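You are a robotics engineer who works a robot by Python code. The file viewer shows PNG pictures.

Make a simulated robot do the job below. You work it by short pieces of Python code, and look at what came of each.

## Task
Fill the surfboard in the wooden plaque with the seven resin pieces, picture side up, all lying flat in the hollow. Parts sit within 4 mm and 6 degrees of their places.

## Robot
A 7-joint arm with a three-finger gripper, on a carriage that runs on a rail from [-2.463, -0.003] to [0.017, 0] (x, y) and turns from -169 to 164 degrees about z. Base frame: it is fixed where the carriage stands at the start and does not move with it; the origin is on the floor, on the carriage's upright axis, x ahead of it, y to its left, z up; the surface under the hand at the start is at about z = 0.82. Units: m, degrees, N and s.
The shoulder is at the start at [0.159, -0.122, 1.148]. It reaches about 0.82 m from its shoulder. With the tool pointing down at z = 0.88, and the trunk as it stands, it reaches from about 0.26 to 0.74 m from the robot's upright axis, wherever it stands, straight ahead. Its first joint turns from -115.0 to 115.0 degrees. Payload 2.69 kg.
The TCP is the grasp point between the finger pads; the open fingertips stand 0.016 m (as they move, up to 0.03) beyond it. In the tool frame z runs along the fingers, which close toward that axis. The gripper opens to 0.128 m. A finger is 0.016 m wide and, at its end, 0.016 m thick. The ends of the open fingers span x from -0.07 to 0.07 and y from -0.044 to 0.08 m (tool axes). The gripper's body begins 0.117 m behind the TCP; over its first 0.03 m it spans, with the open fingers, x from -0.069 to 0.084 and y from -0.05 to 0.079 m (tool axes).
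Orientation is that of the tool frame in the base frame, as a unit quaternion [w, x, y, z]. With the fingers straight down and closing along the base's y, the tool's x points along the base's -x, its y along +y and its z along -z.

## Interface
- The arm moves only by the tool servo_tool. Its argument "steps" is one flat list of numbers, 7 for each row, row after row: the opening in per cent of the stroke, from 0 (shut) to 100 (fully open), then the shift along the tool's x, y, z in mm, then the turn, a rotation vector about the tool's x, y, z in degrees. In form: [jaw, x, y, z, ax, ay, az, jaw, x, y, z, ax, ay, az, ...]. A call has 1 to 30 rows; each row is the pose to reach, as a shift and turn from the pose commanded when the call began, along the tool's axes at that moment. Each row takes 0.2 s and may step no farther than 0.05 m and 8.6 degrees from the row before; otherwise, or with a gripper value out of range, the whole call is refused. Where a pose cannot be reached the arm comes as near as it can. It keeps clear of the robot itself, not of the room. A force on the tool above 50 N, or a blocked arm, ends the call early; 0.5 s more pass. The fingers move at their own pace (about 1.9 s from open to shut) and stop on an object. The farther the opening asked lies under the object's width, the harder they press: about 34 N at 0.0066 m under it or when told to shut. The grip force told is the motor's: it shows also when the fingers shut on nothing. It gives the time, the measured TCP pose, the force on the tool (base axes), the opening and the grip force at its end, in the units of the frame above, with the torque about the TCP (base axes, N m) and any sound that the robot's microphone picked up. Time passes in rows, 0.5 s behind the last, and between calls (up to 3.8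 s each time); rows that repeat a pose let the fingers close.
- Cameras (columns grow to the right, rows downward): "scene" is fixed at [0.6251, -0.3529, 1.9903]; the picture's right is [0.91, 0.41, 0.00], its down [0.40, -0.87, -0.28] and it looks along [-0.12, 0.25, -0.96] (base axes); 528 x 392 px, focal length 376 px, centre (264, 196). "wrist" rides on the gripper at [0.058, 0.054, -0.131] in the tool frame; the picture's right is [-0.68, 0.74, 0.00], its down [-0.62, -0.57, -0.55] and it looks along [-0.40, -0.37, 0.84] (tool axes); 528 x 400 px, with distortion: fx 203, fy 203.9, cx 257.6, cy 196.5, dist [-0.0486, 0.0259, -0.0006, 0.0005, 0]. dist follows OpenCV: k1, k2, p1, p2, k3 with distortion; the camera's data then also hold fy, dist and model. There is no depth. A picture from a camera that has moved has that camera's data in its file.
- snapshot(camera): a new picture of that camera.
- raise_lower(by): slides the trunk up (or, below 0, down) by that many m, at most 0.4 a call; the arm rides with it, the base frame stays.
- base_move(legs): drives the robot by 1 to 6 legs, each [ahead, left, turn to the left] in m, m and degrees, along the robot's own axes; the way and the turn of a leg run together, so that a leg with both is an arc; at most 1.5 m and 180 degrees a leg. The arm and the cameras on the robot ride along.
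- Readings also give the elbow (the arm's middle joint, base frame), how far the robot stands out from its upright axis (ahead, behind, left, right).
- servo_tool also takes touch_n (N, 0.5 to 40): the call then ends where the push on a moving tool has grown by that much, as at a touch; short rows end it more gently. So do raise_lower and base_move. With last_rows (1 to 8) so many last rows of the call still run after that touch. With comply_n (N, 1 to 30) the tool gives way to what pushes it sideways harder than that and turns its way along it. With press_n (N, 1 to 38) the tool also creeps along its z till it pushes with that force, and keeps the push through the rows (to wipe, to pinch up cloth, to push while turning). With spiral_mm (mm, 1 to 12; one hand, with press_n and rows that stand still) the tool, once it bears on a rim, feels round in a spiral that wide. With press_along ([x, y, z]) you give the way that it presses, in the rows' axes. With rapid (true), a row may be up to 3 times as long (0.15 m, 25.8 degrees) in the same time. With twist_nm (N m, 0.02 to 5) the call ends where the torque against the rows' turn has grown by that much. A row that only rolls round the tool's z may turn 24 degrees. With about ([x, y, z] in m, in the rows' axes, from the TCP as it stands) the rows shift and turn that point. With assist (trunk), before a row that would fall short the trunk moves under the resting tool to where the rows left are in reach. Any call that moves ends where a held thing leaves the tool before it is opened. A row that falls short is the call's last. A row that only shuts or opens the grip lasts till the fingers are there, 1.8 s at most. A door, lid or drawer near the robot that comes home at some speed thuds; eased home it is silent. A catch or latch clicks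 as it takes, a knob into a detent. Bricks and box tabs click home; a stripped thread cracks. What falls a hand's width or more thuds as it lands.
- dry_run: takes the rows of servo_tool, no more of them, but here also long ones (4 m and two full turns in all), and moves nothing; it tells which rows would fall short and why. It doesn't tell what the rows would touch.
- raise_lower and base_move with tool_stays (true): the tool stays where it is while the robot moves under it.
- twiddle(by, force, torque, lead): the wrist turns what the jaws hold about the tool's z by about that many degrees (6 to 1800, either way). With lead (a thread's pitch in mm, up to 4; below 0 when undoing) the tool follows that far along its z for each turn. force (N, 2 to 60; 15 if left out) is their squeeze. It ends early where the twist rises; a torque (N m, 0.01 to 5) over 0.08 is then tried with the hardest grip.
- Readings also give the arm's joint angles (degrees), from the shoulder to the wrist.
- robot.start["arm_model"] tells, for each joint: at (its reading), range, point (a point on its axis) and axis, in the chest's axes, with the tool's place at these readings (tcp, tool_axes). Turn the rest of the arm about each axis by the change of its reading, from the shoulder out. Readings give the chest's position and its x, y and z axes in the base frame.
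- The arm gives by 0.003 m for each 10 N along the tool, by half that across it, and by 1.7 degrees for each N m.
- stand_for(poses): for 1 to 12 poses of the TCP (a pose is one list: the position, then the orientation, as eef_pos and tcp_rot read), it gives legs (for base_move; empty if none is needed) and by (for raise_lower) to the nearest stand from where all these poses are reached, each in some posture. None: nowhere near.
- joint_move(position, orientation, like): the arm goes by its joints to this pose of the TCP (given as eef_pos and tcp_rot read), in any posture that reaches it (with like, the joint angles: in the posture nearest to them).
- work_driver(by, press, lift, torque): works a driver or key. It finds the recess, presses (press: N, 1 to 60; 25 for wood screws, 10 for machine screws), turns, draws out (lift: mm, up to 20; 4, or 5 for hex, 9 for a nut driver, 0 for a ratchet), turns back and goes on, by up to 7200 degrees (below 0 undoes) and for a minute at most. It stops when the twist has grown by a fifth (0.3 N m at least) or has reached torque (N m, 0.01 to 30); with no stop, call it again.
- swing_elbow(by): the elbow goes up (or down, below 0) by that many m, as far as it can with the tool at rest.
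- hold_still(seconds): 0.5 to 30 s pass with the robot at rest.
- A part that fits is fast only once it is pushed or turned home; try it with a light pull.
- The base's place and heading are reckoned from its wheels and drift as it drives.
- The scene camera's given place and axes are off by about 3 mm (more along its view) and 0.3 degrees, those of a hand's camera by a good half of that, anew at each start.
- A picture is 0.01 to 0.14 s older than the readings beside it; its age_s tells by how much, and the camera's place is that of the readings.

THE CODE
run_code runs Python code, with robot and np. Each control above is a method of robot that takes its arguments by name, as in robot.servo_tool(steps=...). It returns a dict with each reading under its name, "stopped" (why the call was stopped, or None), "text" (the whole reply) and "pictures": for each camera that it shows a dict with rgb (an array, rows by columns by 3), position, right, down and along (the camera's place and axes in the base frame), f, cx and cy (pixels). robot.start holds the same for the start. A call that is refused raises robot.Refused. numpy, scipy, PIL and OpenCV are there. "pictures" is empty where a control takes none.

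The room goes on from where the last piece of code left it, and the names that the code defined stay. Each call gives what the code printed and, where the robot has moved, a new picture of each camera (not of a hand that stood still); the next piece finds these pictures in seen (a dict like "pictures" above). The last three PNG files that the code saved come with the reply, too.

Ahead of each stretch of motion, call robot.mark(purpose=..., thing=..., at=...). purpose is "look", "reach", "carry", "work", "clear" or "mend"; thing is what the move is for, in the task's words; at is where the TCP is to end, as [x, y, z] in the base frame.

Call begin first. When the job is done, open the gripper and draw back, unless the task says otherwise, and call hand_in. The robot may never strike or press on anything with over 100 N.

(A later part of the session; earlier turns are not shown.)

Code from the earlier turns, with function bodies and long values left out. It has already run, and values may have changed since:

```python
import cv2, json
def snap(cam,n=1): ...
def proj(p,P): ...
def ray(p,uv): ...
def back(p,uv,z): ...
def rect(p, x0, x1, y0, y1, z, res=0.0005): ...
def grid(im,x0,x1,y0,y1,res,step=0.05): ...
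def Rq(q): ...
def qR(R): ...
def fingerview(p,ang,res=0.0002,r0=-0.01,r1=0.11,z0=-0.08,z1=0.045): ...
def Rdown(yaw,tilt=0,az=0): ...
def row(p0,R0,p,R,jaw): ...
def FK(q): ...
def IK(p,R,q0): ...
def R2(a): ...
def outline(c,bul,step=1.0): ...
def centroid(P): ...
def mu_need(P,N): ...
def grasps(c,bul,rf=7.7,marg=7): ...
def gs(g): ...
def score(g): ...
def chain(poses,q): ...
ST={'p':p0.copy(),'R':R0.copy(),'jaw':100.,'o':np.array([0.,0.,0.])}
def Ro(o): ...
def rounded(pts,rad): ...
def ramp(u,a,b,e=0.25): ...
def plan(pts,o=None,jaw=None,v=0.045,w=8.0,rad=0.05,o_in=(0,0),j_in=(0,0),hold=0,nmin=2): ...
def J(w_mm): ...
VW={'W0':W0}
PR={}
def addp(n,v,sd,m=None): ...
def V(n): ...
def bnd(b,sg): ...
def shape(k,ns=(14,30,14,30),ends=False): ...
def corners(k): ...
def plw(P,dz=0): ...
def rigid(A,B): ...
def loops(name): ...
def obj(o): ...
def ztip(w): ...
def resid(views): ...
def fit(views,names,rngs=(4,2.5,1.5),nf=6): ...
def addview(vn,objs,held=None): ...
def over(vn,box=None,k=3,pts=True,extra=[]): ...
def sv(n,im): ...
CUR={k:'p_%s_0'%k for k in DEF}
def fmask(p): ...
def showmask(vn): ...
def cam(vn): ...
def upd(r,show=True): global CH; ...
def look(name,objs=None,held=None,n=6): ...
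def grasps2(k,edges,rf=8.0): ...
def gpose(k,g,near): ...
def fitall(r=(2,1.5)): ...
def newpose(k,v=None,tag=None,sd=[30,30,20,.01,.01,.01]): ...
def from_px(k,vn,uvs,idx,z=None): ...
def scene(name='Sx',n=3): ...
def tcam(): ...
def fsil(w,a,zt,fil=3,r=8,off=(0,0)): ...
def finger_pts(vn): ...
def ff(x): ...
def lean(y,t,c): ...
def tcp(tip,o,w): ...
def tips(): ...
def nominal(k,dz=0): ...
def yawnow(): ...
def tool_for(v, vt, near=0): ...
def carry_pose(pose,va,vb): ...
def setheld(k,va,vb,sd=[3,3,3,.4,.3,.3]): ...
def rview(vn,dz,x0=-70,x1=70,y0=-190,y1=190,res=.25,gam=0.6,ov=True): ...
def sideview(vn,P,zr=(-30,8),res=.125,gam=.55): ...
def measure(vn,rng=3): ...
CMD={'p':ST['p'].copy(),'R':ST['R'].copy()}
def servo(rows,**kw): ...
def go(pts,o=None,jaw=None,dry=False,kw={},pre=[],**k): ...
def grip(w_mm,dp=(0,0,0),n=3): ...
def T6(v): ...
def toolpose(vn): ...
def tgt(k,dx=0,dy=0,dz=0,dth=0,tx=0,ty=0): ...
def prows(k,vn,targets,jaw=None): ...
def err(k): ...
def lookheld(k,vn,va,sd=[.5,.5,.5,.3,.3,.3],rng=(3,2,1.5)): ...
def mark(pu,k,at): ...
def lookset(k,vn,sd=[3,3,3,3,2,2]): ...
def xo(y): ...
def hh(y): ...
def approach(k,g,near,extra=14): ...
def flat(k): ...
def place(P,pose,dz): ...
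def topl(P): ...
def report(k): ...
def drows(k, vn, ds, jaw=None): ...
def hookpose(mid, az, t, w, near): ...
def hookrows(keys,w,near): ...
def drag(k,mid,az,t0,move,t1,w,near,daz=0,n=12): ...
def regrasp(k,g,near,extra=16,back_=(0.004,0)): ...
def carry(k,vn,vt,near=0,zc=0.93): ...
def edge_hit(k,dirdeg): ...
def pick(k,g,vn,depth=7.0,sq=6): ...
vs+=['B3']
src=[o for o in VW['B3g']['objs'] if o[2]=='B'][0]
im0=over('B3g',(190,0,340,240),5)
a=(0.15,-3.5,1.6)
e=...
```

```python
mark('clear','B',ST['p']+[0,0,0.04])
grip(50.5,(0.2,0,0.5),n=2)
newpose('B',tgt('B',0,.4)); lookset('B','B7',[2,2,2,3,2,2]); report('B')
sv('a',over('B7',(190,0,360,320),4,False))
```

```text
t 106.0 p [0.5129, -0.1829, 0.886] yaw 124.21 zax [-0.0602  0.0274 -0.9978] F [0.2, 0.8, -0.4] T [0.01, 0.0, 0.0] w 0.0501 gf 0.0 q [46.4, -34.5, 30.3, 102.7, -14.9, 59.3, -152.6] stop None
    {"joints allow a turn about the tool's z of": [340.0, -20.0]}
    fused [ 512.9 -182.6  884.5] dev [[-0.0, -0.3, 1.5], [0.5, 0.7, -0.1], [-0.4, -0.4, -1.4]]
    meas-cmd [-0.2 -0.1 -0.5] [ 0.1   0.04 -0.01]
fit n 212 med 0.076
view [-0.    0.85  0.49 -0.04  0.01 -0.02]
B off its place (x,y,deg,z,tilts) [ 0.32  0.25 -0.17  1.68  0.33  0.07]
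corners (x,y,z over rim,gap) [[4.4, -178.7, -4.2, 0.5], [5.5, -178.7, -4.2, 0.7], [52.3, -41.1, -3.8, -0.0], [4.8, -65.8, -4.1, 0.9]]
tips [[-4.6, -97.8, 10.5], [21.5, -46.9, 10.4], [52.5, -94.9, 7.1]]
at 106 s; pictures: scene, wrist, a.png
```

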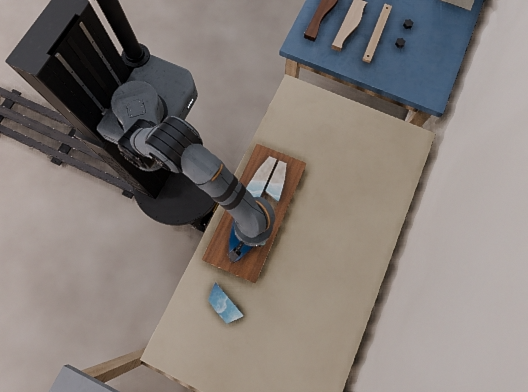

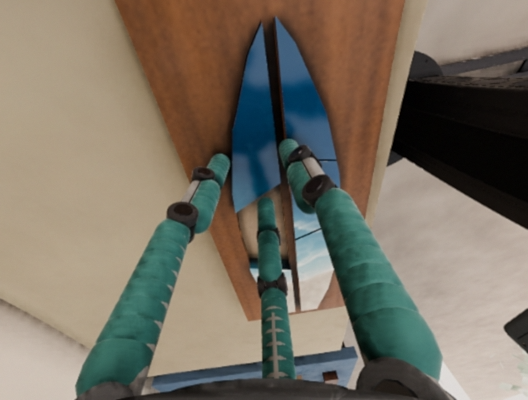

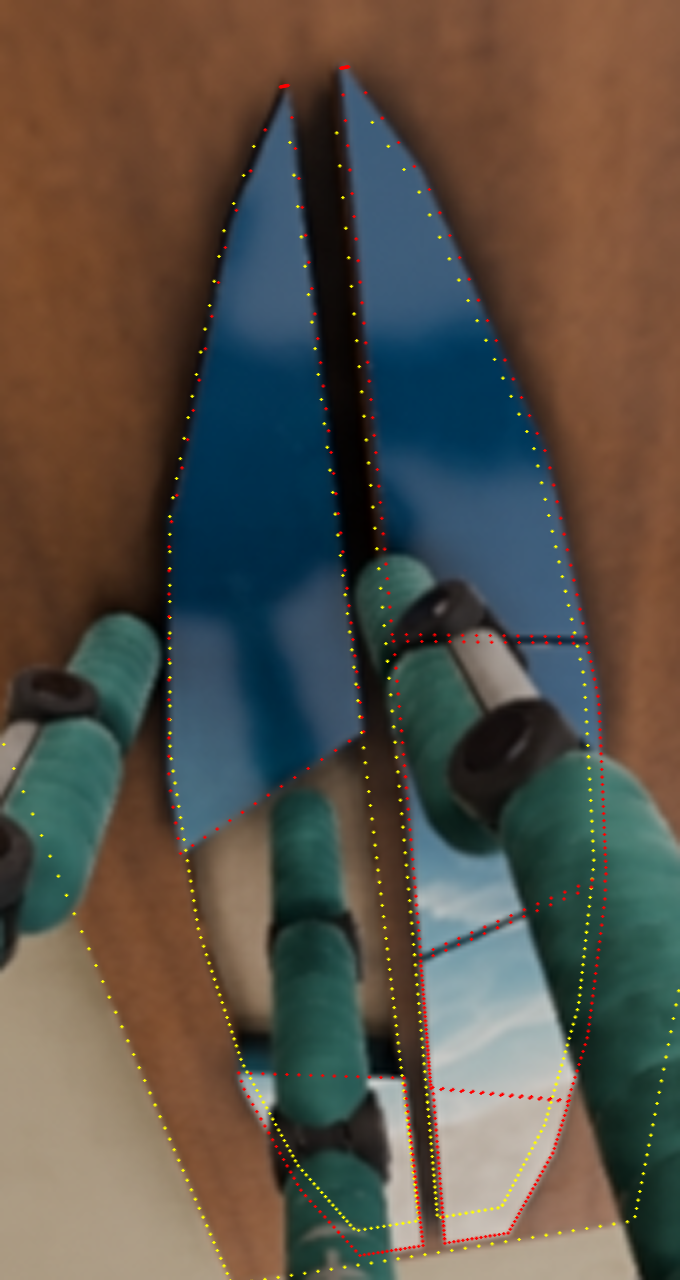

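```python
G_=grasps2('F',(1,3,3)); gF=min(G_,key=lambda g:abs(g['c'][1]-3)); print(gs(gF),gF['Q'].round(1))
c,y=gpose('F',gF,36); pc=plw(gF['c'])[0]/1000; yp=y+V('pl')[2]-V(CUR['F'])[2]; print(y,yp)
for ex in(0,4):
    st=sum([row(CMD['p'],CMD['R'],p,Ro(o),50) for p,o in[((0.513,-0.2,0.925),(120,0,0)),((c[0],c[1],0.92),(y,0,0)),((c[0],c[1],0.86),(y,0,0)),((c[0],c[1],0.93),(y,0,0)),((0.51,-0.25,0.935),((y+yp)/2,-2,0)),((pc[0],pc[1],0.935),(yp+ex,-4,0)),((pc[0],pc[1],0.884),(yp+ex,-4,0))]],[])
    t=robot.dry_run(steps=st)['text']; print(ex,t)
    assert 'every' in t
approach('F',gF,36,18)
look('F1'); vs+=['F1','B7']
fit(['F1'],['v_F1',CUR['F']],(3,2))
fitall((2,1.5)); print(V(CUR['F']).round(2),V('v_F1').round(2),V('cuts').round(2)); [err(k) for k in 'AECGDB']
sv('a',over('F1'))
```

```text
e(1, 3, 3) c=[18.7  2.8] R=44.8 a=-0.1 m=22 dev=60 off=9 mu=0.01 [[ 63.6   2.8]
 [ -3.7  41.7]
 [ -3.7 -36. ]]
36.479848713155064 151.23255333120403
0 every row is in reach
4 every row is in reach
t 109.2 p [0.5254, -0.3928, 0.8775] yaw 36.36 zax [-0.0038 -0.0012 -1.    ] F [-0.3, 0.5, -0.3] T [-0.03, 0.0, 0.0] w 0.0913 gf 0.0 q [45.9, -7.8, 46.5, 72.1, -20.4, 72.3, -94.3] stop None
    {"joints allow a turn about the tool's z of": [280.0, -80.0]}
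    fused [ 525.4 -393.6  877.6] dev [[0.0, 0.8, -0.1], [0.1, -0.1, 0.6], [-0.2, -0.7, -0.5]]
    meas-cmd [ 0.1  0.7 -0.5] [-0.18  0.19 -0.14]
fit n 183 med 0.146
fit n 7503 med 0.079
z [821.52  16.02  23.86   5.7 ]
pl [ 486.14 -102.51    1.31]
rect [ 87.88 207.26 177.35   3.9 ]
cl [0.46 0.64]
mount [-1.37 -0.56  1.   -0.05  0.4  -0.03]
intr [ 0.15 -0.11 -0.53]
[ 523.76 -404.08 -113.42    0.     -0.     -0.  ] [ 0.1   0.52 -0.42 -0.02 -0.01  0.04] [-85.85   0.21  10.69  -0.36  71.3    0.44 -65.55   0.53  64.93  -0.32]
A off its place (x,y,deg,z,tilts) [ 0.49 -1.2  -0.04  0.11 -0.   -0.  ]
E off its place (x,y,deg,z,tilts) [ 0.29 -0.24  0.02  0.16  0.   -0.  ]
C off its place (x,y,deg,z,tilts) [ 0.45  1.64 -0.08  0.12 -0.    0.  ]
G off its place (x,y,deg,z,tilts) [-0.07  0.41 -0.08  0.12 -0.   -0.  ]
D off its place (x,y,deg,z,tilts) [-0.02 -0.49  0.04  0.14  0.    0.  ]
B off its place (x,y,deg,z,tilts) [ 0.18 -0.01 -0.27  0.7   0.22  0.6 ]
at 109 s; pictures: scene, wrist, a.png
```

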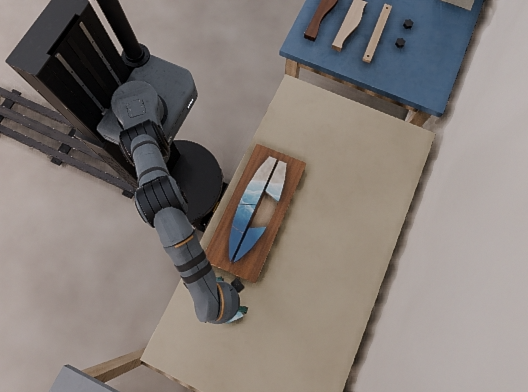

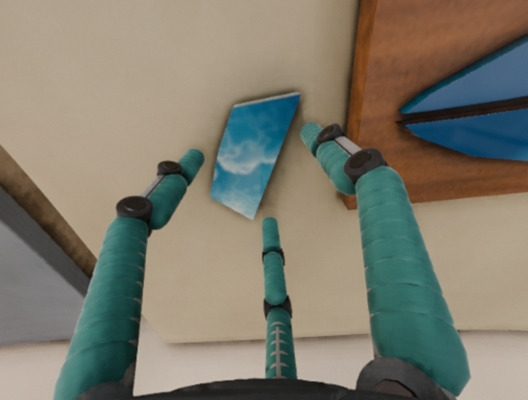

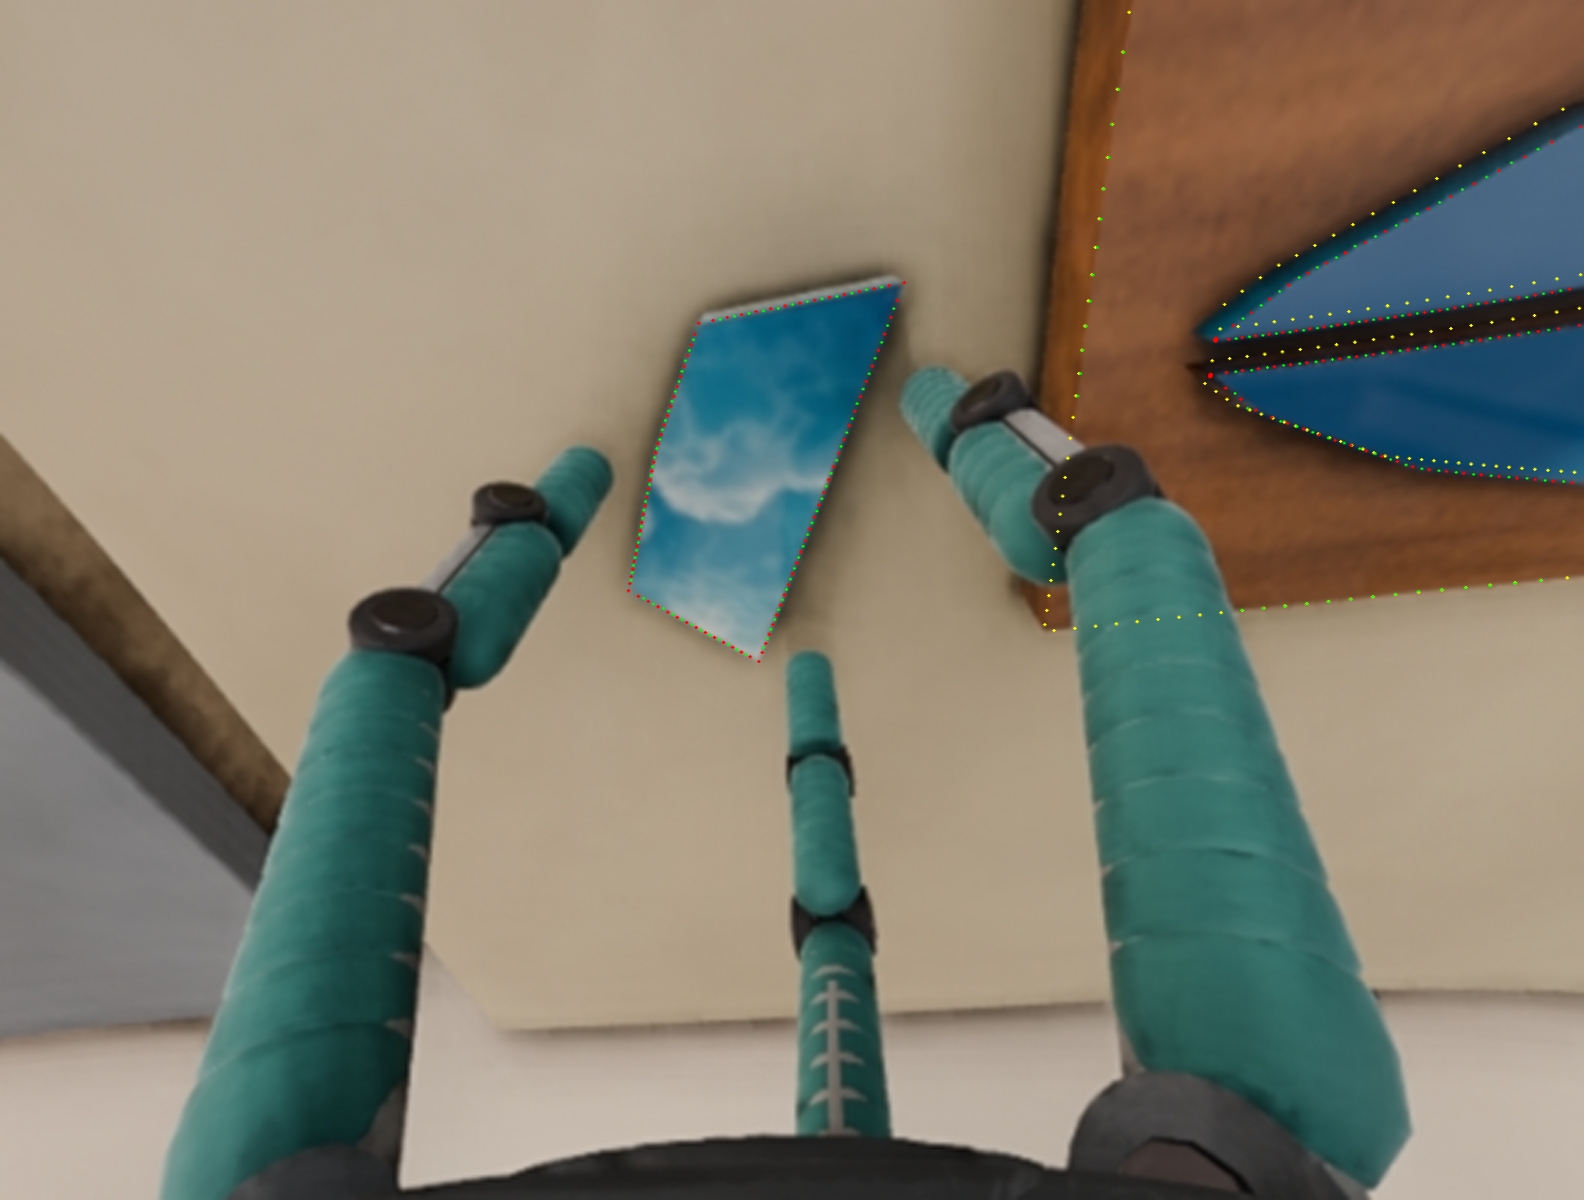

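```python
pick('F',gF,'F1',depth=5.7,sq=6.5)
fit(['F1g'],[CUR['F'],'v_F1g'],(2,1.5))
sv('a',over('F1g',(160,50,380,250),5))
```

```text
descend [71.6  0.8 -0.3 18.3 -0.  -0.1 -0.1]
t 110.6 p [0.5251, -0.3949, 0.8587] yaw 36.47 zax [-0.0025 -0.005  -1.    ] F [-0.8, -0.5, 0.7] T [-0.03, 0.0, 0.0] w 0.0913 gf 0.0 q [46.0, -7.8, 48.2, 73.5, -19.1, 68.4, -93.2] stop None
    {"joints allow a turn about the tool's z of": [280.0, -80.0]}
    fused [ 525.4 -394.9  858.5] dev [[-0.3, 0.0, 0.2], [0.6, 0.6, 0.2], [-0.3, -0.6, -0.3]]
    meas-cmd [ 0.5 -0.3 -0.9] [-0.25  0.1  -0.05]
t 111.2 p [0.5256, -0.3955, 0.8612] yaw 36.36 zax [ 0.0057 -0.0045 -1.    ] F [-0.3, -0.2, -0.9] T [-0.01, -0.05, 0.01] w 0.0727 gf 10.9 q [46.2, -7.9, 47.9, 73.8, -18.5, 68.1, -93.6] stop None
    {"joints allow a turn about the tool's z of": [280.0, -80.0]}
    fused [ 525.8 -395.1  860.7] dev [[-0.2, -0.4, 0.5], [0.0, 0.2, 0.8], [0.1, 0.1, -1.3]]
    meas-cmd [ 0.5 -0.3  0.8] [-0.04 -0.42 -0.03]
expected width 73.7
fit n 150 med 0.091
[ 523.86 -404.21 -113.52    0.     -0.     -0.  ] [ 0.13  0.09 -0.14 -0.    0.01  0.02]
depth [5.3 4.8 5.1]
fit n 150 med 0.087
at 111 s; pictures: scene, wrist, a.png
```

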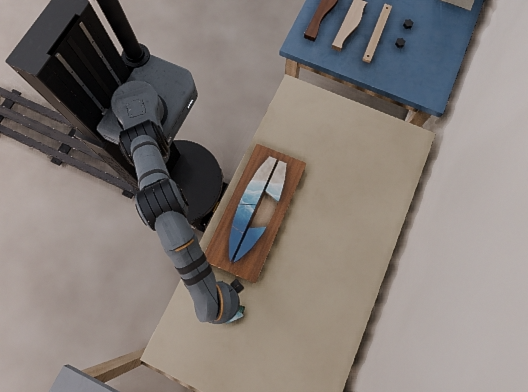

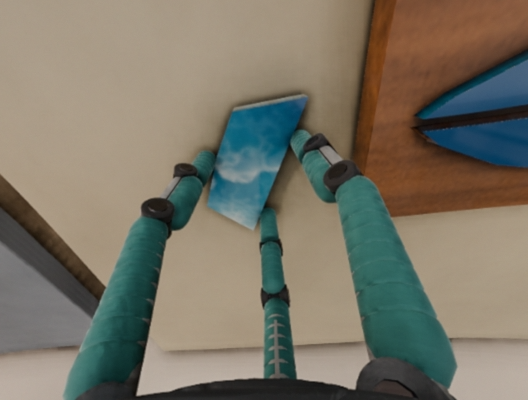

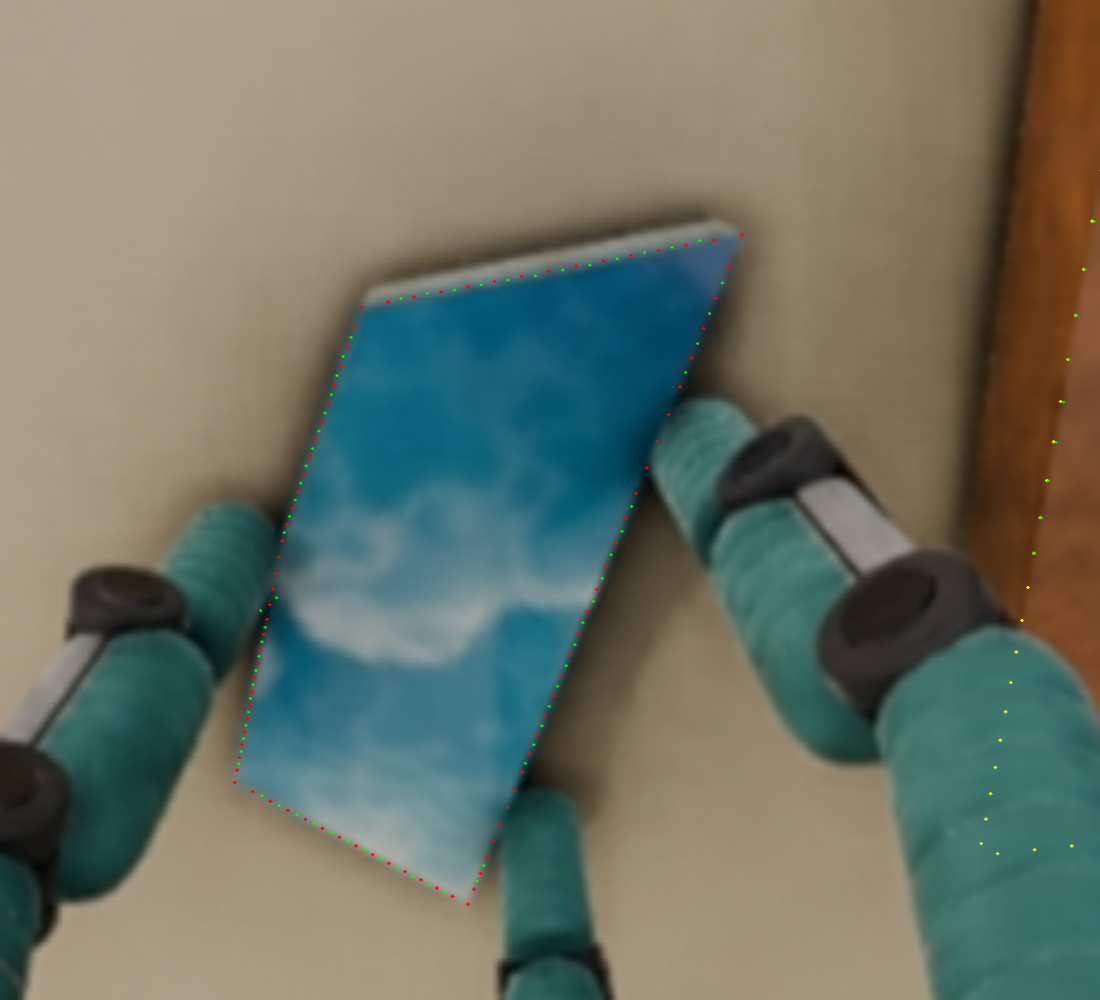

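```python
mark('carry','F',tool_for(V(CUR['F']),tgt('F'),115)[0])
go([ST['p']+[0,0,0.008]],v=0.01)
lookheld('F','F2','F1g',sd=[1,1,1,1,1,1],rng=(2,1.5))
assert ST['r']['grip_force']>15 and np.abs(V(CUR['F'])-PR[CUR['F']][1]).max()<1.2
carry('F','F2',tgt('F',-4.5,-0.5,22,0,-3.2,0),near=115,zc=0.94)
lookheld('F','F3','F1g'); report('F'); sv('a',over('F3'))
```

```text
t 112.3 p [0.5253, -0.3954, 0.8693] yaw 36.58 zax [-0.0013  0.0038 -1.    ] F [0.5, 0.2, -1.5] T [0.0, 0.04, -0.01] w 0.072 gf 20.2 q [46.1, -7.7, 47.5, 72.3, -19.5, 70.9, -94.5] stop None
    {"joints allow a turn about the tool's z of": [280.0, -80.0]}
    fused [ 525.6 -395.   868.9] dev [[-0.3, -0.4, 0.4], [0.5, 1.1, 0.1], [-0.2, -0.8, -0.5]]
    meas-cmd [-0.2  0.1  0.1] [0.21 0.03 0.01]
fit n 164 med 0.104
fit n 167 med 0.086
fit n 166 med 0.091
view [ 0.21  0.39 -0.2  -0.01  0.01  0.03] slip [ 0.16  0.04  0.03 -0.14 -0.04  0.31]
F off its place (x,y,deg,z,tilts) [   2.44 -307.45 -114.74   -9.95   -0.45    0.63]
t 116.3 p [0.5036, -0.0984, 0.9011] yaw 151.07 zax [-0.0586  0.0131 -0.9982] F [0.0, 0.4, -1.4] T [0.01, 0.03, -0.02] w 0.072 gf 19.4 q [40.5, -40.4, 23.5, 109.9, -14.6, 58.2, -167.2] stop None
    {"joints allow a turn about the tool's z of": [360.0, 0.0]}
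    fused [503.6 -98.  901.3] dev [[0.0, -0.4, -0.2], [-0.1, 2.0, 0.7], [0.0, -1.6, -0.5]]
    meas-cmd [ 0.8  1.4 -0.3] [ 0.22  0.32 -0.24]
fit n 326 med 0.107
fit n 321 med 0.103
fit n 319 med 0.098
fit n 319 med 0.104
view [-0.11 -0.46 -0.16 -0.01 -0.   -0.04] slip [ 0.05  0.03 -0.05  0.   -0.02 -0.1 ]
F off its place (x,y,deg,z,tilts) [-3.5   0.53 -0.28 21.69 -3.25  0.31]
corners (x,y,z over rim,gap) [[0.5, -64.3, 16.9, -3.4], [48.1, -39.6, 14.4, 4.3], [51.5, 48.6, 14.8, 3.8], [1.2, 65.1, 17.7, -2.7]]
tips [[-6.3, -33.5, 28.4], [-5.9, 42.7, 29.5], [59.8, 4.3, 25.1]]
at 116 s; pictures: scene, wrist, a.png
```

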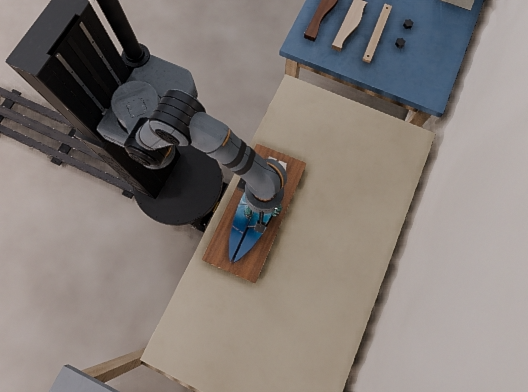

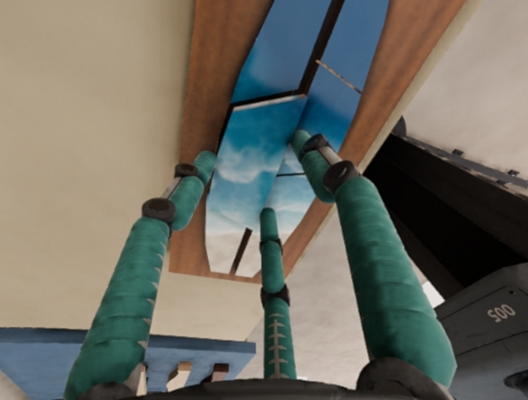

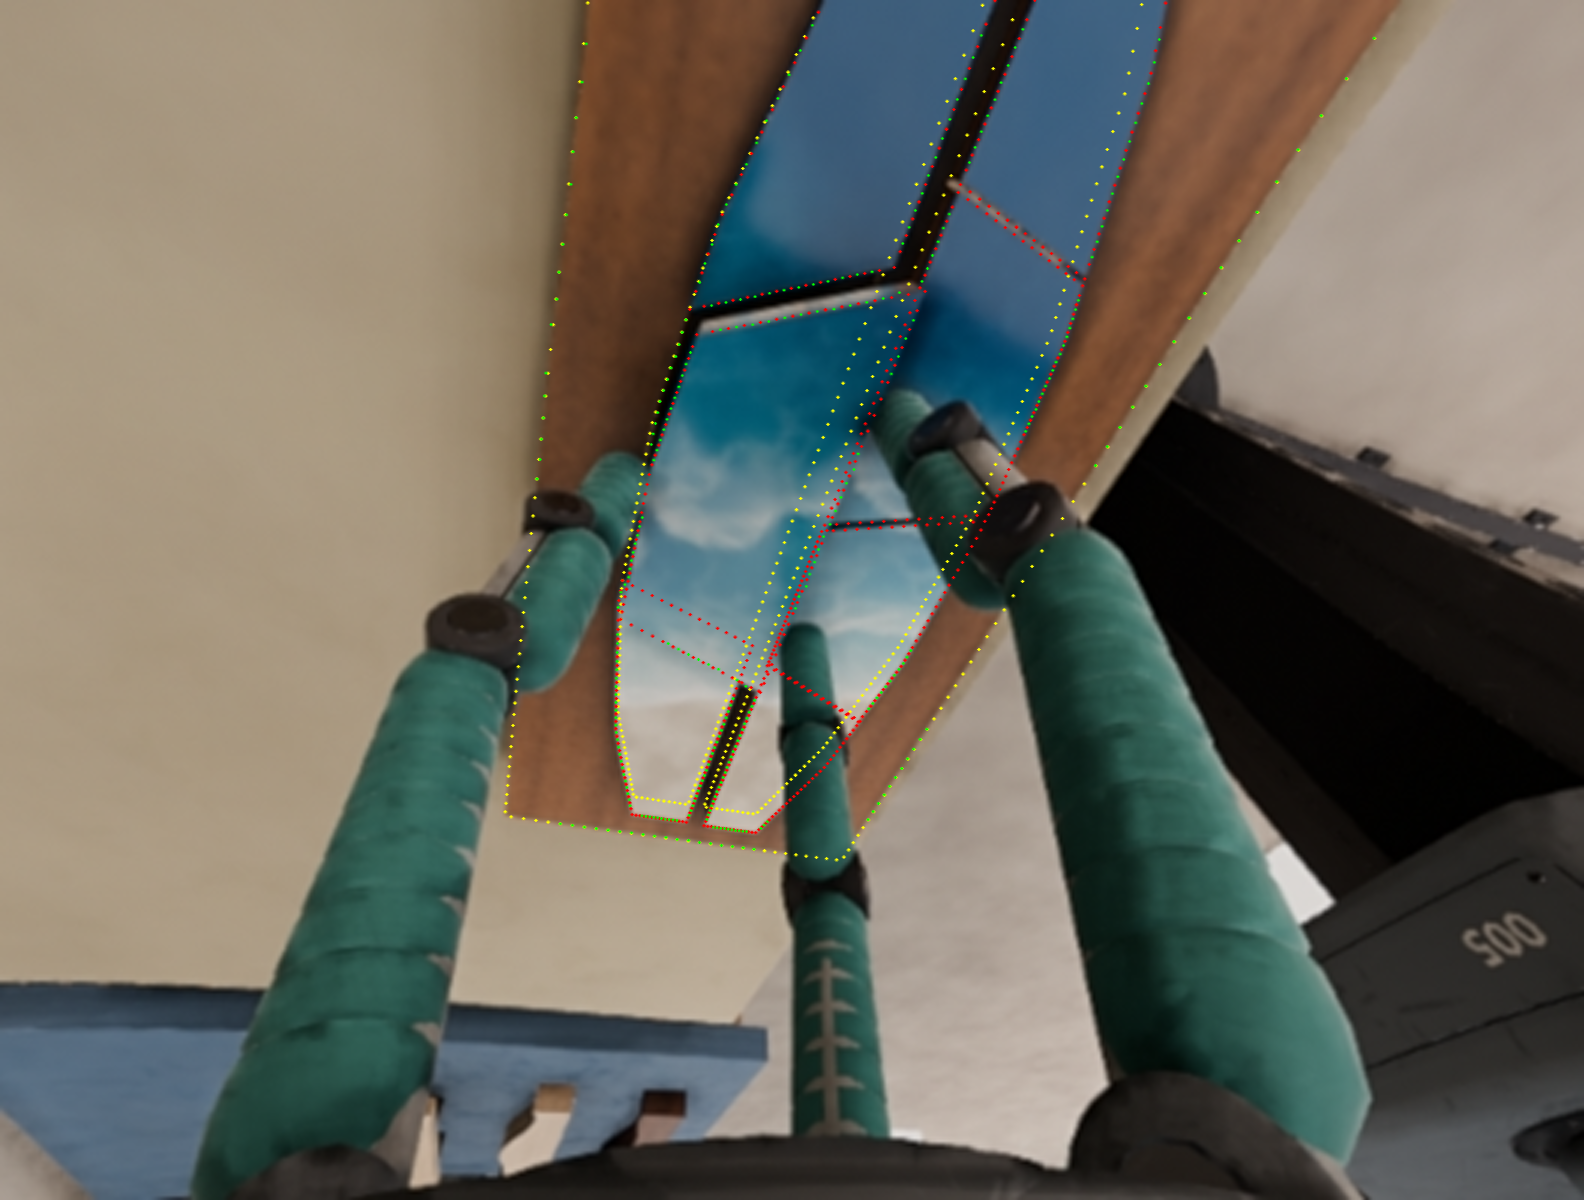

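```python
flat('B')
a=(0,-3.2,0)
rows=prows('F','F3',[tgt('F',-4.2,-.2,20,-.1,-3.2,.1),tgt('F',-4.5,-.6,17.5,*a),tgt('F',-4.5,-.6,14.5,*a),tgt('F',-4.0,-.6,11.5,*a),tgt('F',-2.8,-.5,9.2,*a)])
t=robot.dry_run(steps=[float(x) for r in rows for x in r])['text']; print(t); assert 'every' in t
servo(rows,touch_n=3.5)
lookheld('F','F4','F3',rng=(2,1.5)); report('F'); sv('a',over('F4',(160,50,380,290),5,False))
```

```text
every row is in reach
t 117.7 p [0.5027, -0.1001, 0.8899] yaw 151.43 zax [-0.0548  0.0036 -0.9985] F [0.7, 0.1, -0.8] T [-0.01, -0.01, -0.01] w 0.072 gf 19.4 q [40.7, -40.9, 24.8, 111.3, -14.1, 54.8, -166.1] stop None
    {"joints allow a turn about the tool's z of": [360.0, 0.0]}
    fused [503.1 -99.7 888.8] dev [[-0.4, -0.4, 1.1], [0.6, 0.9, -0.7], [-0.2, -0.5, -0.4]]
    meas-cmd [-0.9 -0.2 -0.1] [-0.04  0.08  0.02]
fit n 321 med 0.095
fit n 320 med 0.095
fit n 318 med 0.096
view [ 0.01  0.22 -0.49 -0.01  0.03 -0.03] slip [ 0.04 -0.   -0.11  0.05 -0.04 -0.1 ]
F off its place (x,y,deg,z,tilts) [-4.12 -1.15  0.1   9.92 -3.12 -0.31]
corners (x,y,z over rim,gap) [[0.4, -66.2, 5.8, -3.5], [47.8, -41.1, 3.1, 4.4], [50.6, 47.1, 2.6, 4.7], [0.2, 63.3, 5.3, -3.7]]
tips [[-6.4, -35.6, 16.1], [-6.5, 40.6, 16.6], [59.4, 2.7, 12.8]]
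at 118 s; pictures: scene, wrist, a.png
```

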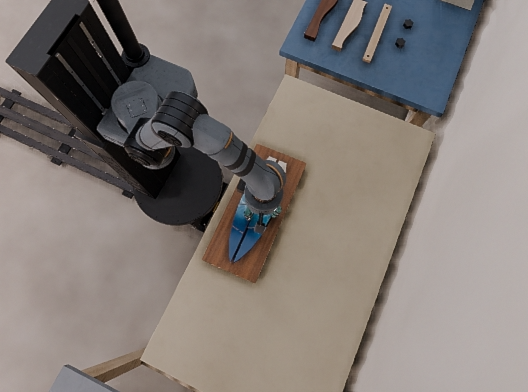

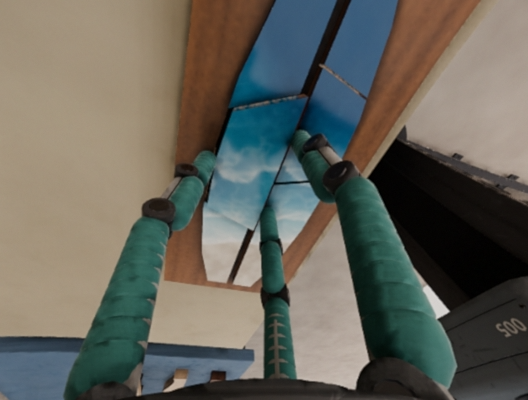

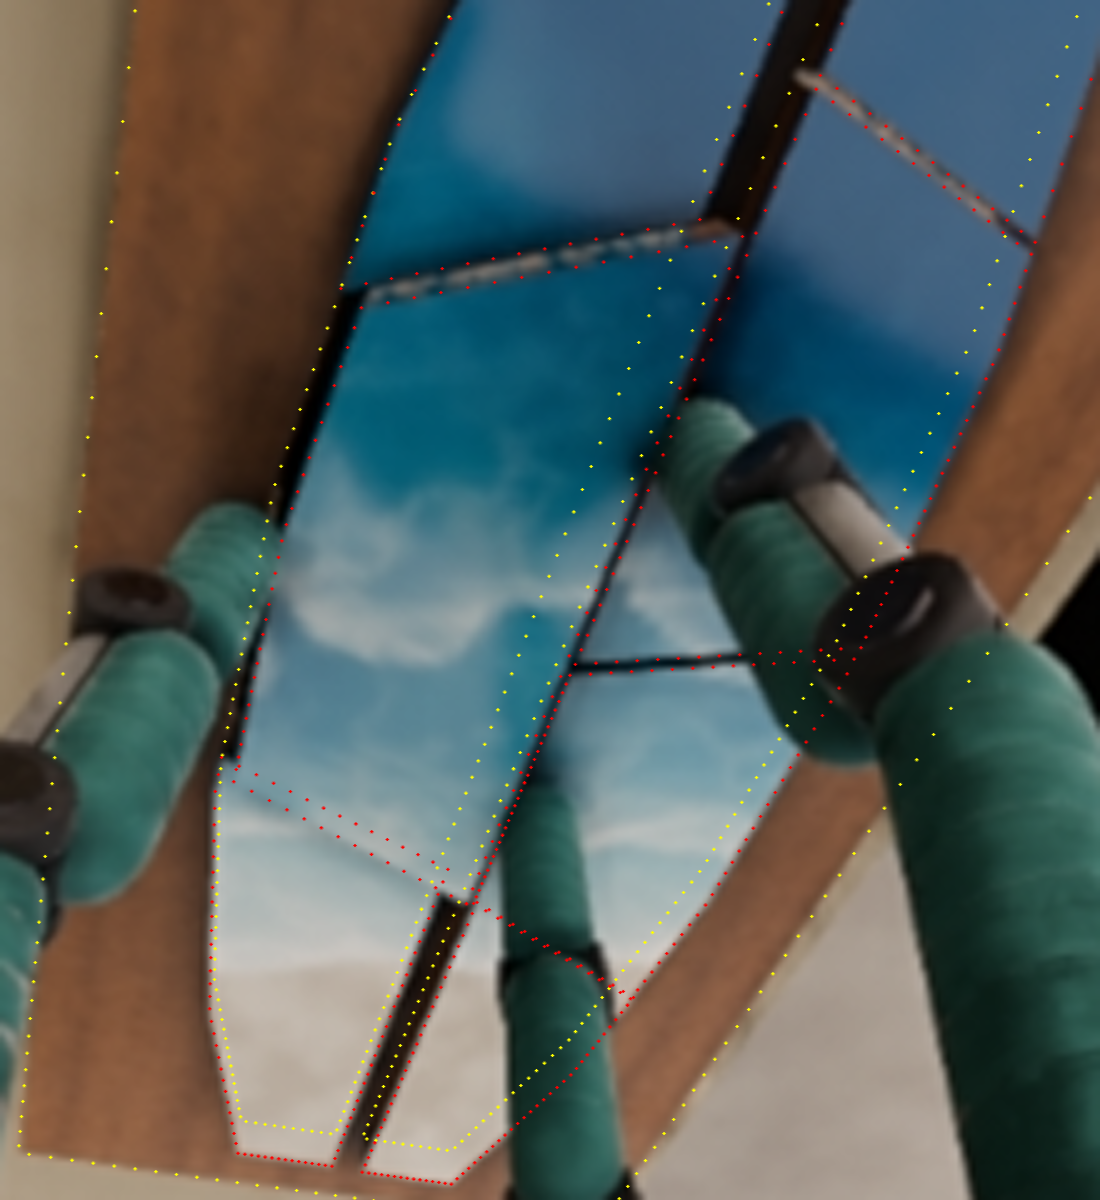

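```python
a=(0.05,-3.12,-0.15)
servo(prows('F','F4',[tgt('F',-3.2,-.7,8.8,*a),tgt('F',-2,-.3,7.5,*a),tgt('F',-1,-.1,6.7,*a),tgt('F',-.3,-.1,6.3,*a),tgt('F',0.1,-.1,5.9,*a)]),touch_n=5)
lookheld('F','F5','F4',rng=(2,1.5)); report('F')
```

```text
t 118.8 p [0.5082, -0.0995, 0.8864] yaw 151.43 zax [-0.0548  0.0036 -0.9985] F [0.5, -0.5, -0.9] T [0.02, 0.01, -0.02] w 0.072 gf 19.6 q [40.5, -40.6, 25.7, 110.7, -14.0, 54.4, -166.0] stop None
    {"joints allow a turn about the tool's z of": [360.0, 0.0]}
    fused [506.9 -99.3 885.6] dev [[1.3, -0.2, 0.8], [-1.0, 1.4, -0.1], [-0.3, -1.2, -0.7]]
    meas-cmd [-0.8 -0.7  0.8] [-0.2   0.02  0.03]
fit n 316 med 0.08
fit n 316 med 0.082
fit n 316 med 0.094
view [ 0.01  0.32  0.05 -0.02  0.01 -0.02] slip [-0.11 -0.19  0.05  0.24 -0.09  0.04]
F off its place (x,y,deg,z,tilts) [-0.52 -0.57  0.09  6.63 -3.16 -0.26]
corners (x,y,z over rim,gap) [[4.0, -65.6, 2.5, 0.1], [51.4, -40.5, -0.2, 0.9], [54.2, 47.7, -0.7, 1.1], [3.8, 63.9, 2.1, -0.1]]
tips [[-2.6, -35.2, 12.9], [-2.7, 41.0, 13.4], [63.2, 3.0, 9.6]]
at 119 s; pictures: scene, wrist
```

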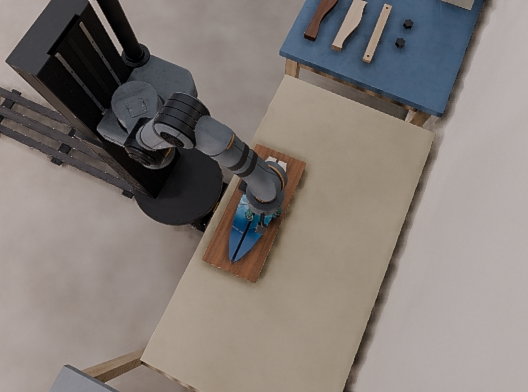

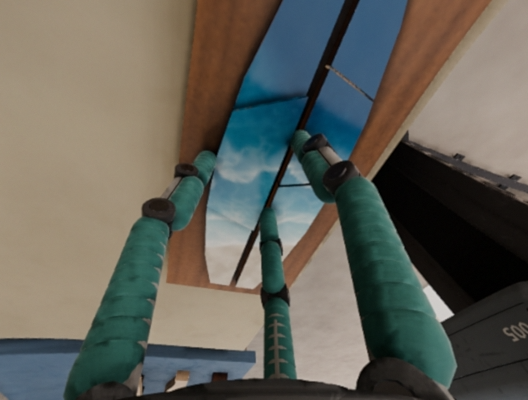

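```python
servo(drows('F','F5',[(.6,.2,-.3),(.8,.3,-1.0),(.8,.3,-1.8),(.8,.3,-2.5),(.8,.3,-3.0)]),touch_n=4)
lookheld('F','F6','F5',rng=(2,1.5)); report('F')
```

```text
t 120.4 p [0.5067, -0.1, 0.8828] yaw 151.43 zax [-0.0548  0.0036 -0.9985] F [-1.0, 1.2, -1.0] T [0.0, 0.06, -0.05] w 0.072 gf 19.6 q [40.4, -40.5, 26.2, 110.6, -13.9, 54.0, -165.8] stop stopped in row 5: the force on the tool changed by as much as was asked; the commanded pose now lies on the row's line, as far along as the tool got
    {"joints allow a turn about the tool's z of": [360.0, 0.0], 'stopped in row 5': "the force on the tool changed by as much as was asked; the commanded pose now lies on the row's line, as far along as the tool got"}
    fused [507.1 -99.4 882.7] dev [[-0.4, -0.6, 0.1], [0.3, 1.3, 0.3], [0.1, -0.7, -0.4]]
    meas-cmd [-0.9 -0.7  0.4] [-0.13  0.07 -0.03]
fit n 309 med 0.09
fit n 311 med 0.088
fit n 311 med 0.088
view [-0.28  0.31  0.   -0.02 -0.01 -0.  ] slip [-0.01  0.07  0.03  0.15 -0.05 -0.03]
F off its place (x,y,deg,z,tilts) [ 0.01 -0.56  0.05  3.87 -3.26 -0.29]
corners (x,y,z over rim,gap) [[4.5, -65.6, -0.2, 0.6], [51.9, -40.5, -3.0, 0.4], [54.7, 47.7, -3.5, 0.5], [4.4, 63.9, -0.7, 0.5]]
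tips [[-2.4, -35.3, 10.1], [-2.5, 40.9, 10.5], [63.4, 2.9, 6.7]]
at 120 s; pictures: scene, wrist
```

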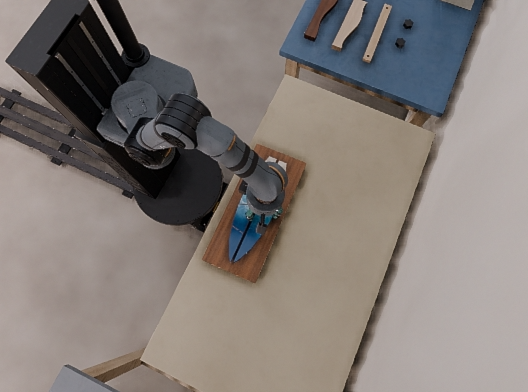

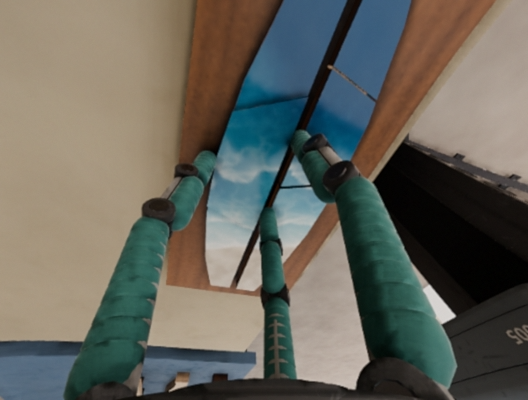

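```python
mark('clear','F',ST['p']+[0,0,0.04])
grip(78,(0,0.3,0.6),n=3)
newpose('F',tgt('F',0,-.3)); lookset('F','F7',[2,2,2,3,2,2]); report('F')
sv('a',np.hstack([over('F7',(160,0,390,300),4,False),cv2.resize(VW['F7']['rgb'][0:300,160:390],None,fx=4,fy=4,interpolation=cv2.INTER_CUBIC).clip(0,255).astype(np.uint8)]))
```

```text
t 121.4 p [0.5081, -0.098, 0.8834] yaw 151.43 zax [-0.0548  0.0036 -0.9985] F [0.4, -0.7, 0.0] T [0.01, 0.03, 0.0] w 0.0776 gf 0.0 q [40.3, -40.6, 26.2, 110.6, -13.9, 54.0, -165.6] stop None
    {'mean force': [0.22, -0.12, -0.03], "joints allow a turn about the tool's z of": [360.0, 0.0]}
    fused [508.  -97.7 882.7] dev [[0.1, -0.3, 0.7], [0.3, 1.5, -0.2], [-0.4, -1.2, -0.4]]
    meas-cmd [ 0.9  1.4 -0.6] [-0.1   0.03 -0.01]
fit n 328 med 0.083
view [ 0.07  0.09 -0.11  0.01  0.02  0.  ]
F off its place (x,y,deg,z,tilts) [ 0.66 -0.83  0.09  1.58  1.6   0.62]
corners (x,y,z over rim,gap) [[5.1, -65.9, -5.5, 1.2], [52.6, -40.8, -3.9, -0.3], [55.4, 47.4, -2.9, -0.1], [4.9, 63.6, -4.2, 1.0]]
tips [[-2.9, -36.1, 10.8], [-3.0, 45.0, 11.3], [67.2, 4.5, 7.2]]
at 121 s; pictures: scene, wrist, a.png
```

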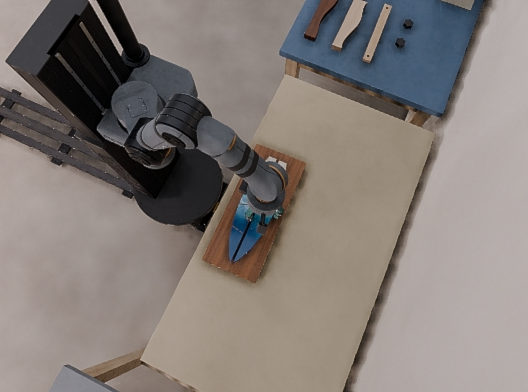

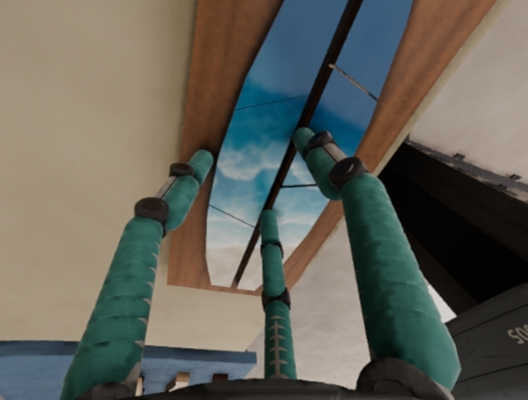

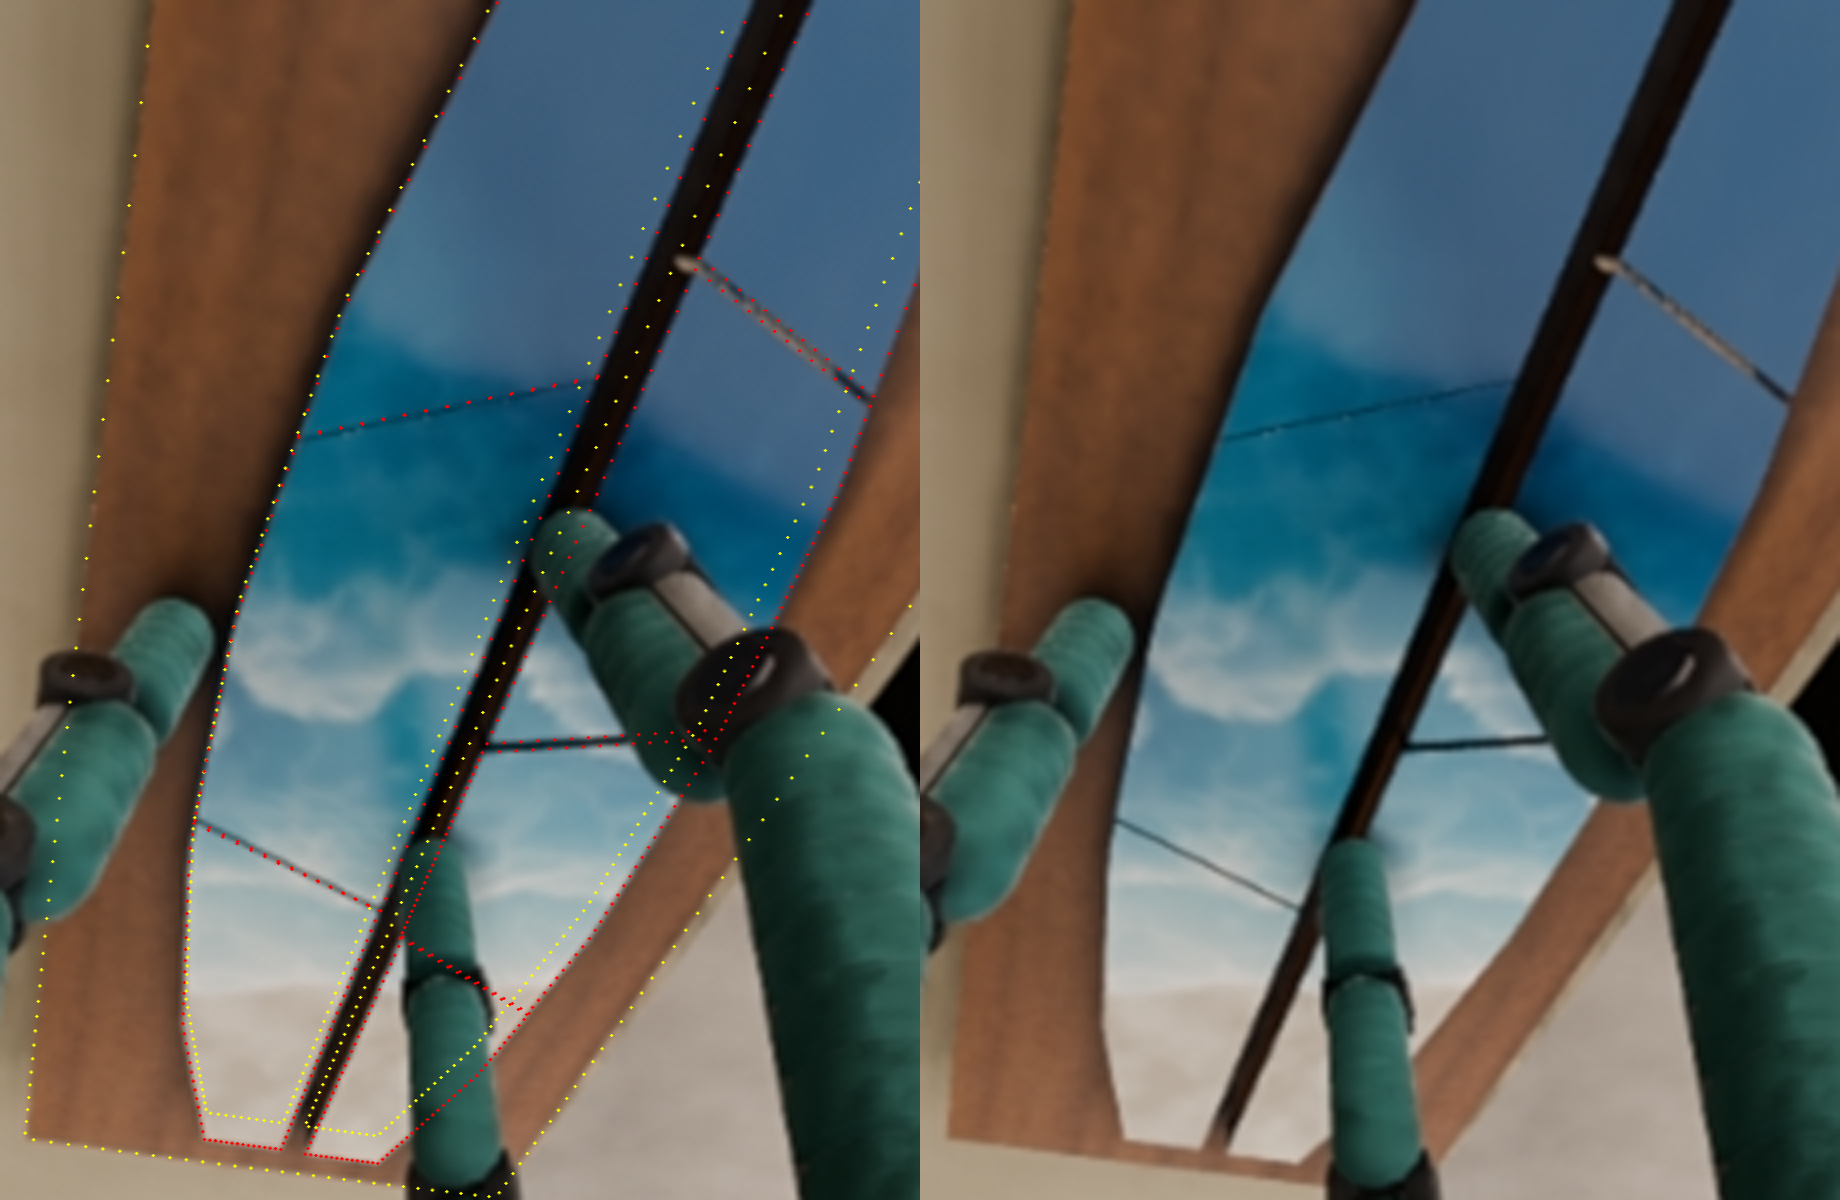

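```python
robot.mark(purpose='clear',thing='the filled surfboard in the plaque',at=[0.53,-0.32,0.97])
go([np.r_[ST['p'][:2],0.94],(0.53,-0.32,0.97)],o=115,jaw=100,o_in=(0.015,0.03),j_in=(0.03,0.0),v=0.035)
look('Z1'); vs+=['F7','Z1']
for k in 'AECGDBF': PR[CUR[k]][2][3:]=[2,1,1]; PR[CUR[k]][1][3:]=[18.2,0,0]; PR[CUR[k]][0][3:]=[18.2,0,0]
fit(['Z1'],['v_Z1'],(3,2))
use=['Z1','F7','F1','B7','D7','E7','C8']
fit(use,[CUR[k] for k in 'AECGDBF']+['v_'+v for v in use],(2,1.5,1.5)); [err(k) for k in 'AECGBFD']
print(V('v_Z1').round(2))
sv('a',cv2.resize(VW['Z1']['rgb'][60:330,100:380],None,fx=5,fy=5,interpolation=cv2.INTER_CUBIC).clip(0,255).astype(np.uint8))
im=scene(n=6); sv('b',np.hstack([im[100:800,200:720],cv2.resize(VW['Sx']['rgb'][125:300,190:320],None,fx=4,fy=4,interpolation=cv2.INTER_CUBIC).clip(0,255).astype(np.uint8)]))
```

```text
t 123.9 p [0.5323, -0.3218, 0.9717] yaw 115.32 zax [ 0.0011  0.0017 -1.    ] F [-0.5, -0.5, -0.8] T [0.01, 0.06, 0.0] w 0.1281 gf 0.0 q [47.3, -17.7, 33.2, 74.3, -24.8, 86.1, -170.1] stop None
    {"joints allow a turn about the tool's z of": [360.0, 0.0]}
    fused [ 532.1 -321.5  971.3] dev [[0.2, -0.3, 0.4], [0.3, 1.0, 0.9], [-0.6, -0.7, -1.3]]
    meas-cmd [ 2.1 -1.5  1.3] [ 0.22 -0.12  0.37]
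fit n 390 med 0.094
fit n 2211 med 0.064
A off its place (x,y,deg,z,tilts) [ 0.46 -1.36 -0.03  0.12 -0.09  0.06]
E off its place (x,y,deg,z,tilts) [ 0.26 -0.26 -0.    0.31 -0.02 -0.03]
C off its place (x,y,deg,z,tilts) [ 0.4   1.6  -0.12  0.31 -0.19  0.17]
G off its place (x,y,deg,z,tilts) [-0.08  0.48  0.07  0.33 -0.54 -0.07]
B off its place (x,y,deg,z,tilts) [ 0.19 -0.07 -0.26  0.47  0.19  0.59]
F off its place (x,y,deg,z,tilts) [ 0.13 -1.18  0.18  0.6  -0.04 -0.51]
D off its place (x,y,deg,z,tilts) [-0.1  -0.89 -0.    0.8   0.09 -0.09]
[ 0.61  0.15  0.27 -0.02  0.04 -0.  ]
at 124 s; pictures: scene, wrist, a.png, b.png
```

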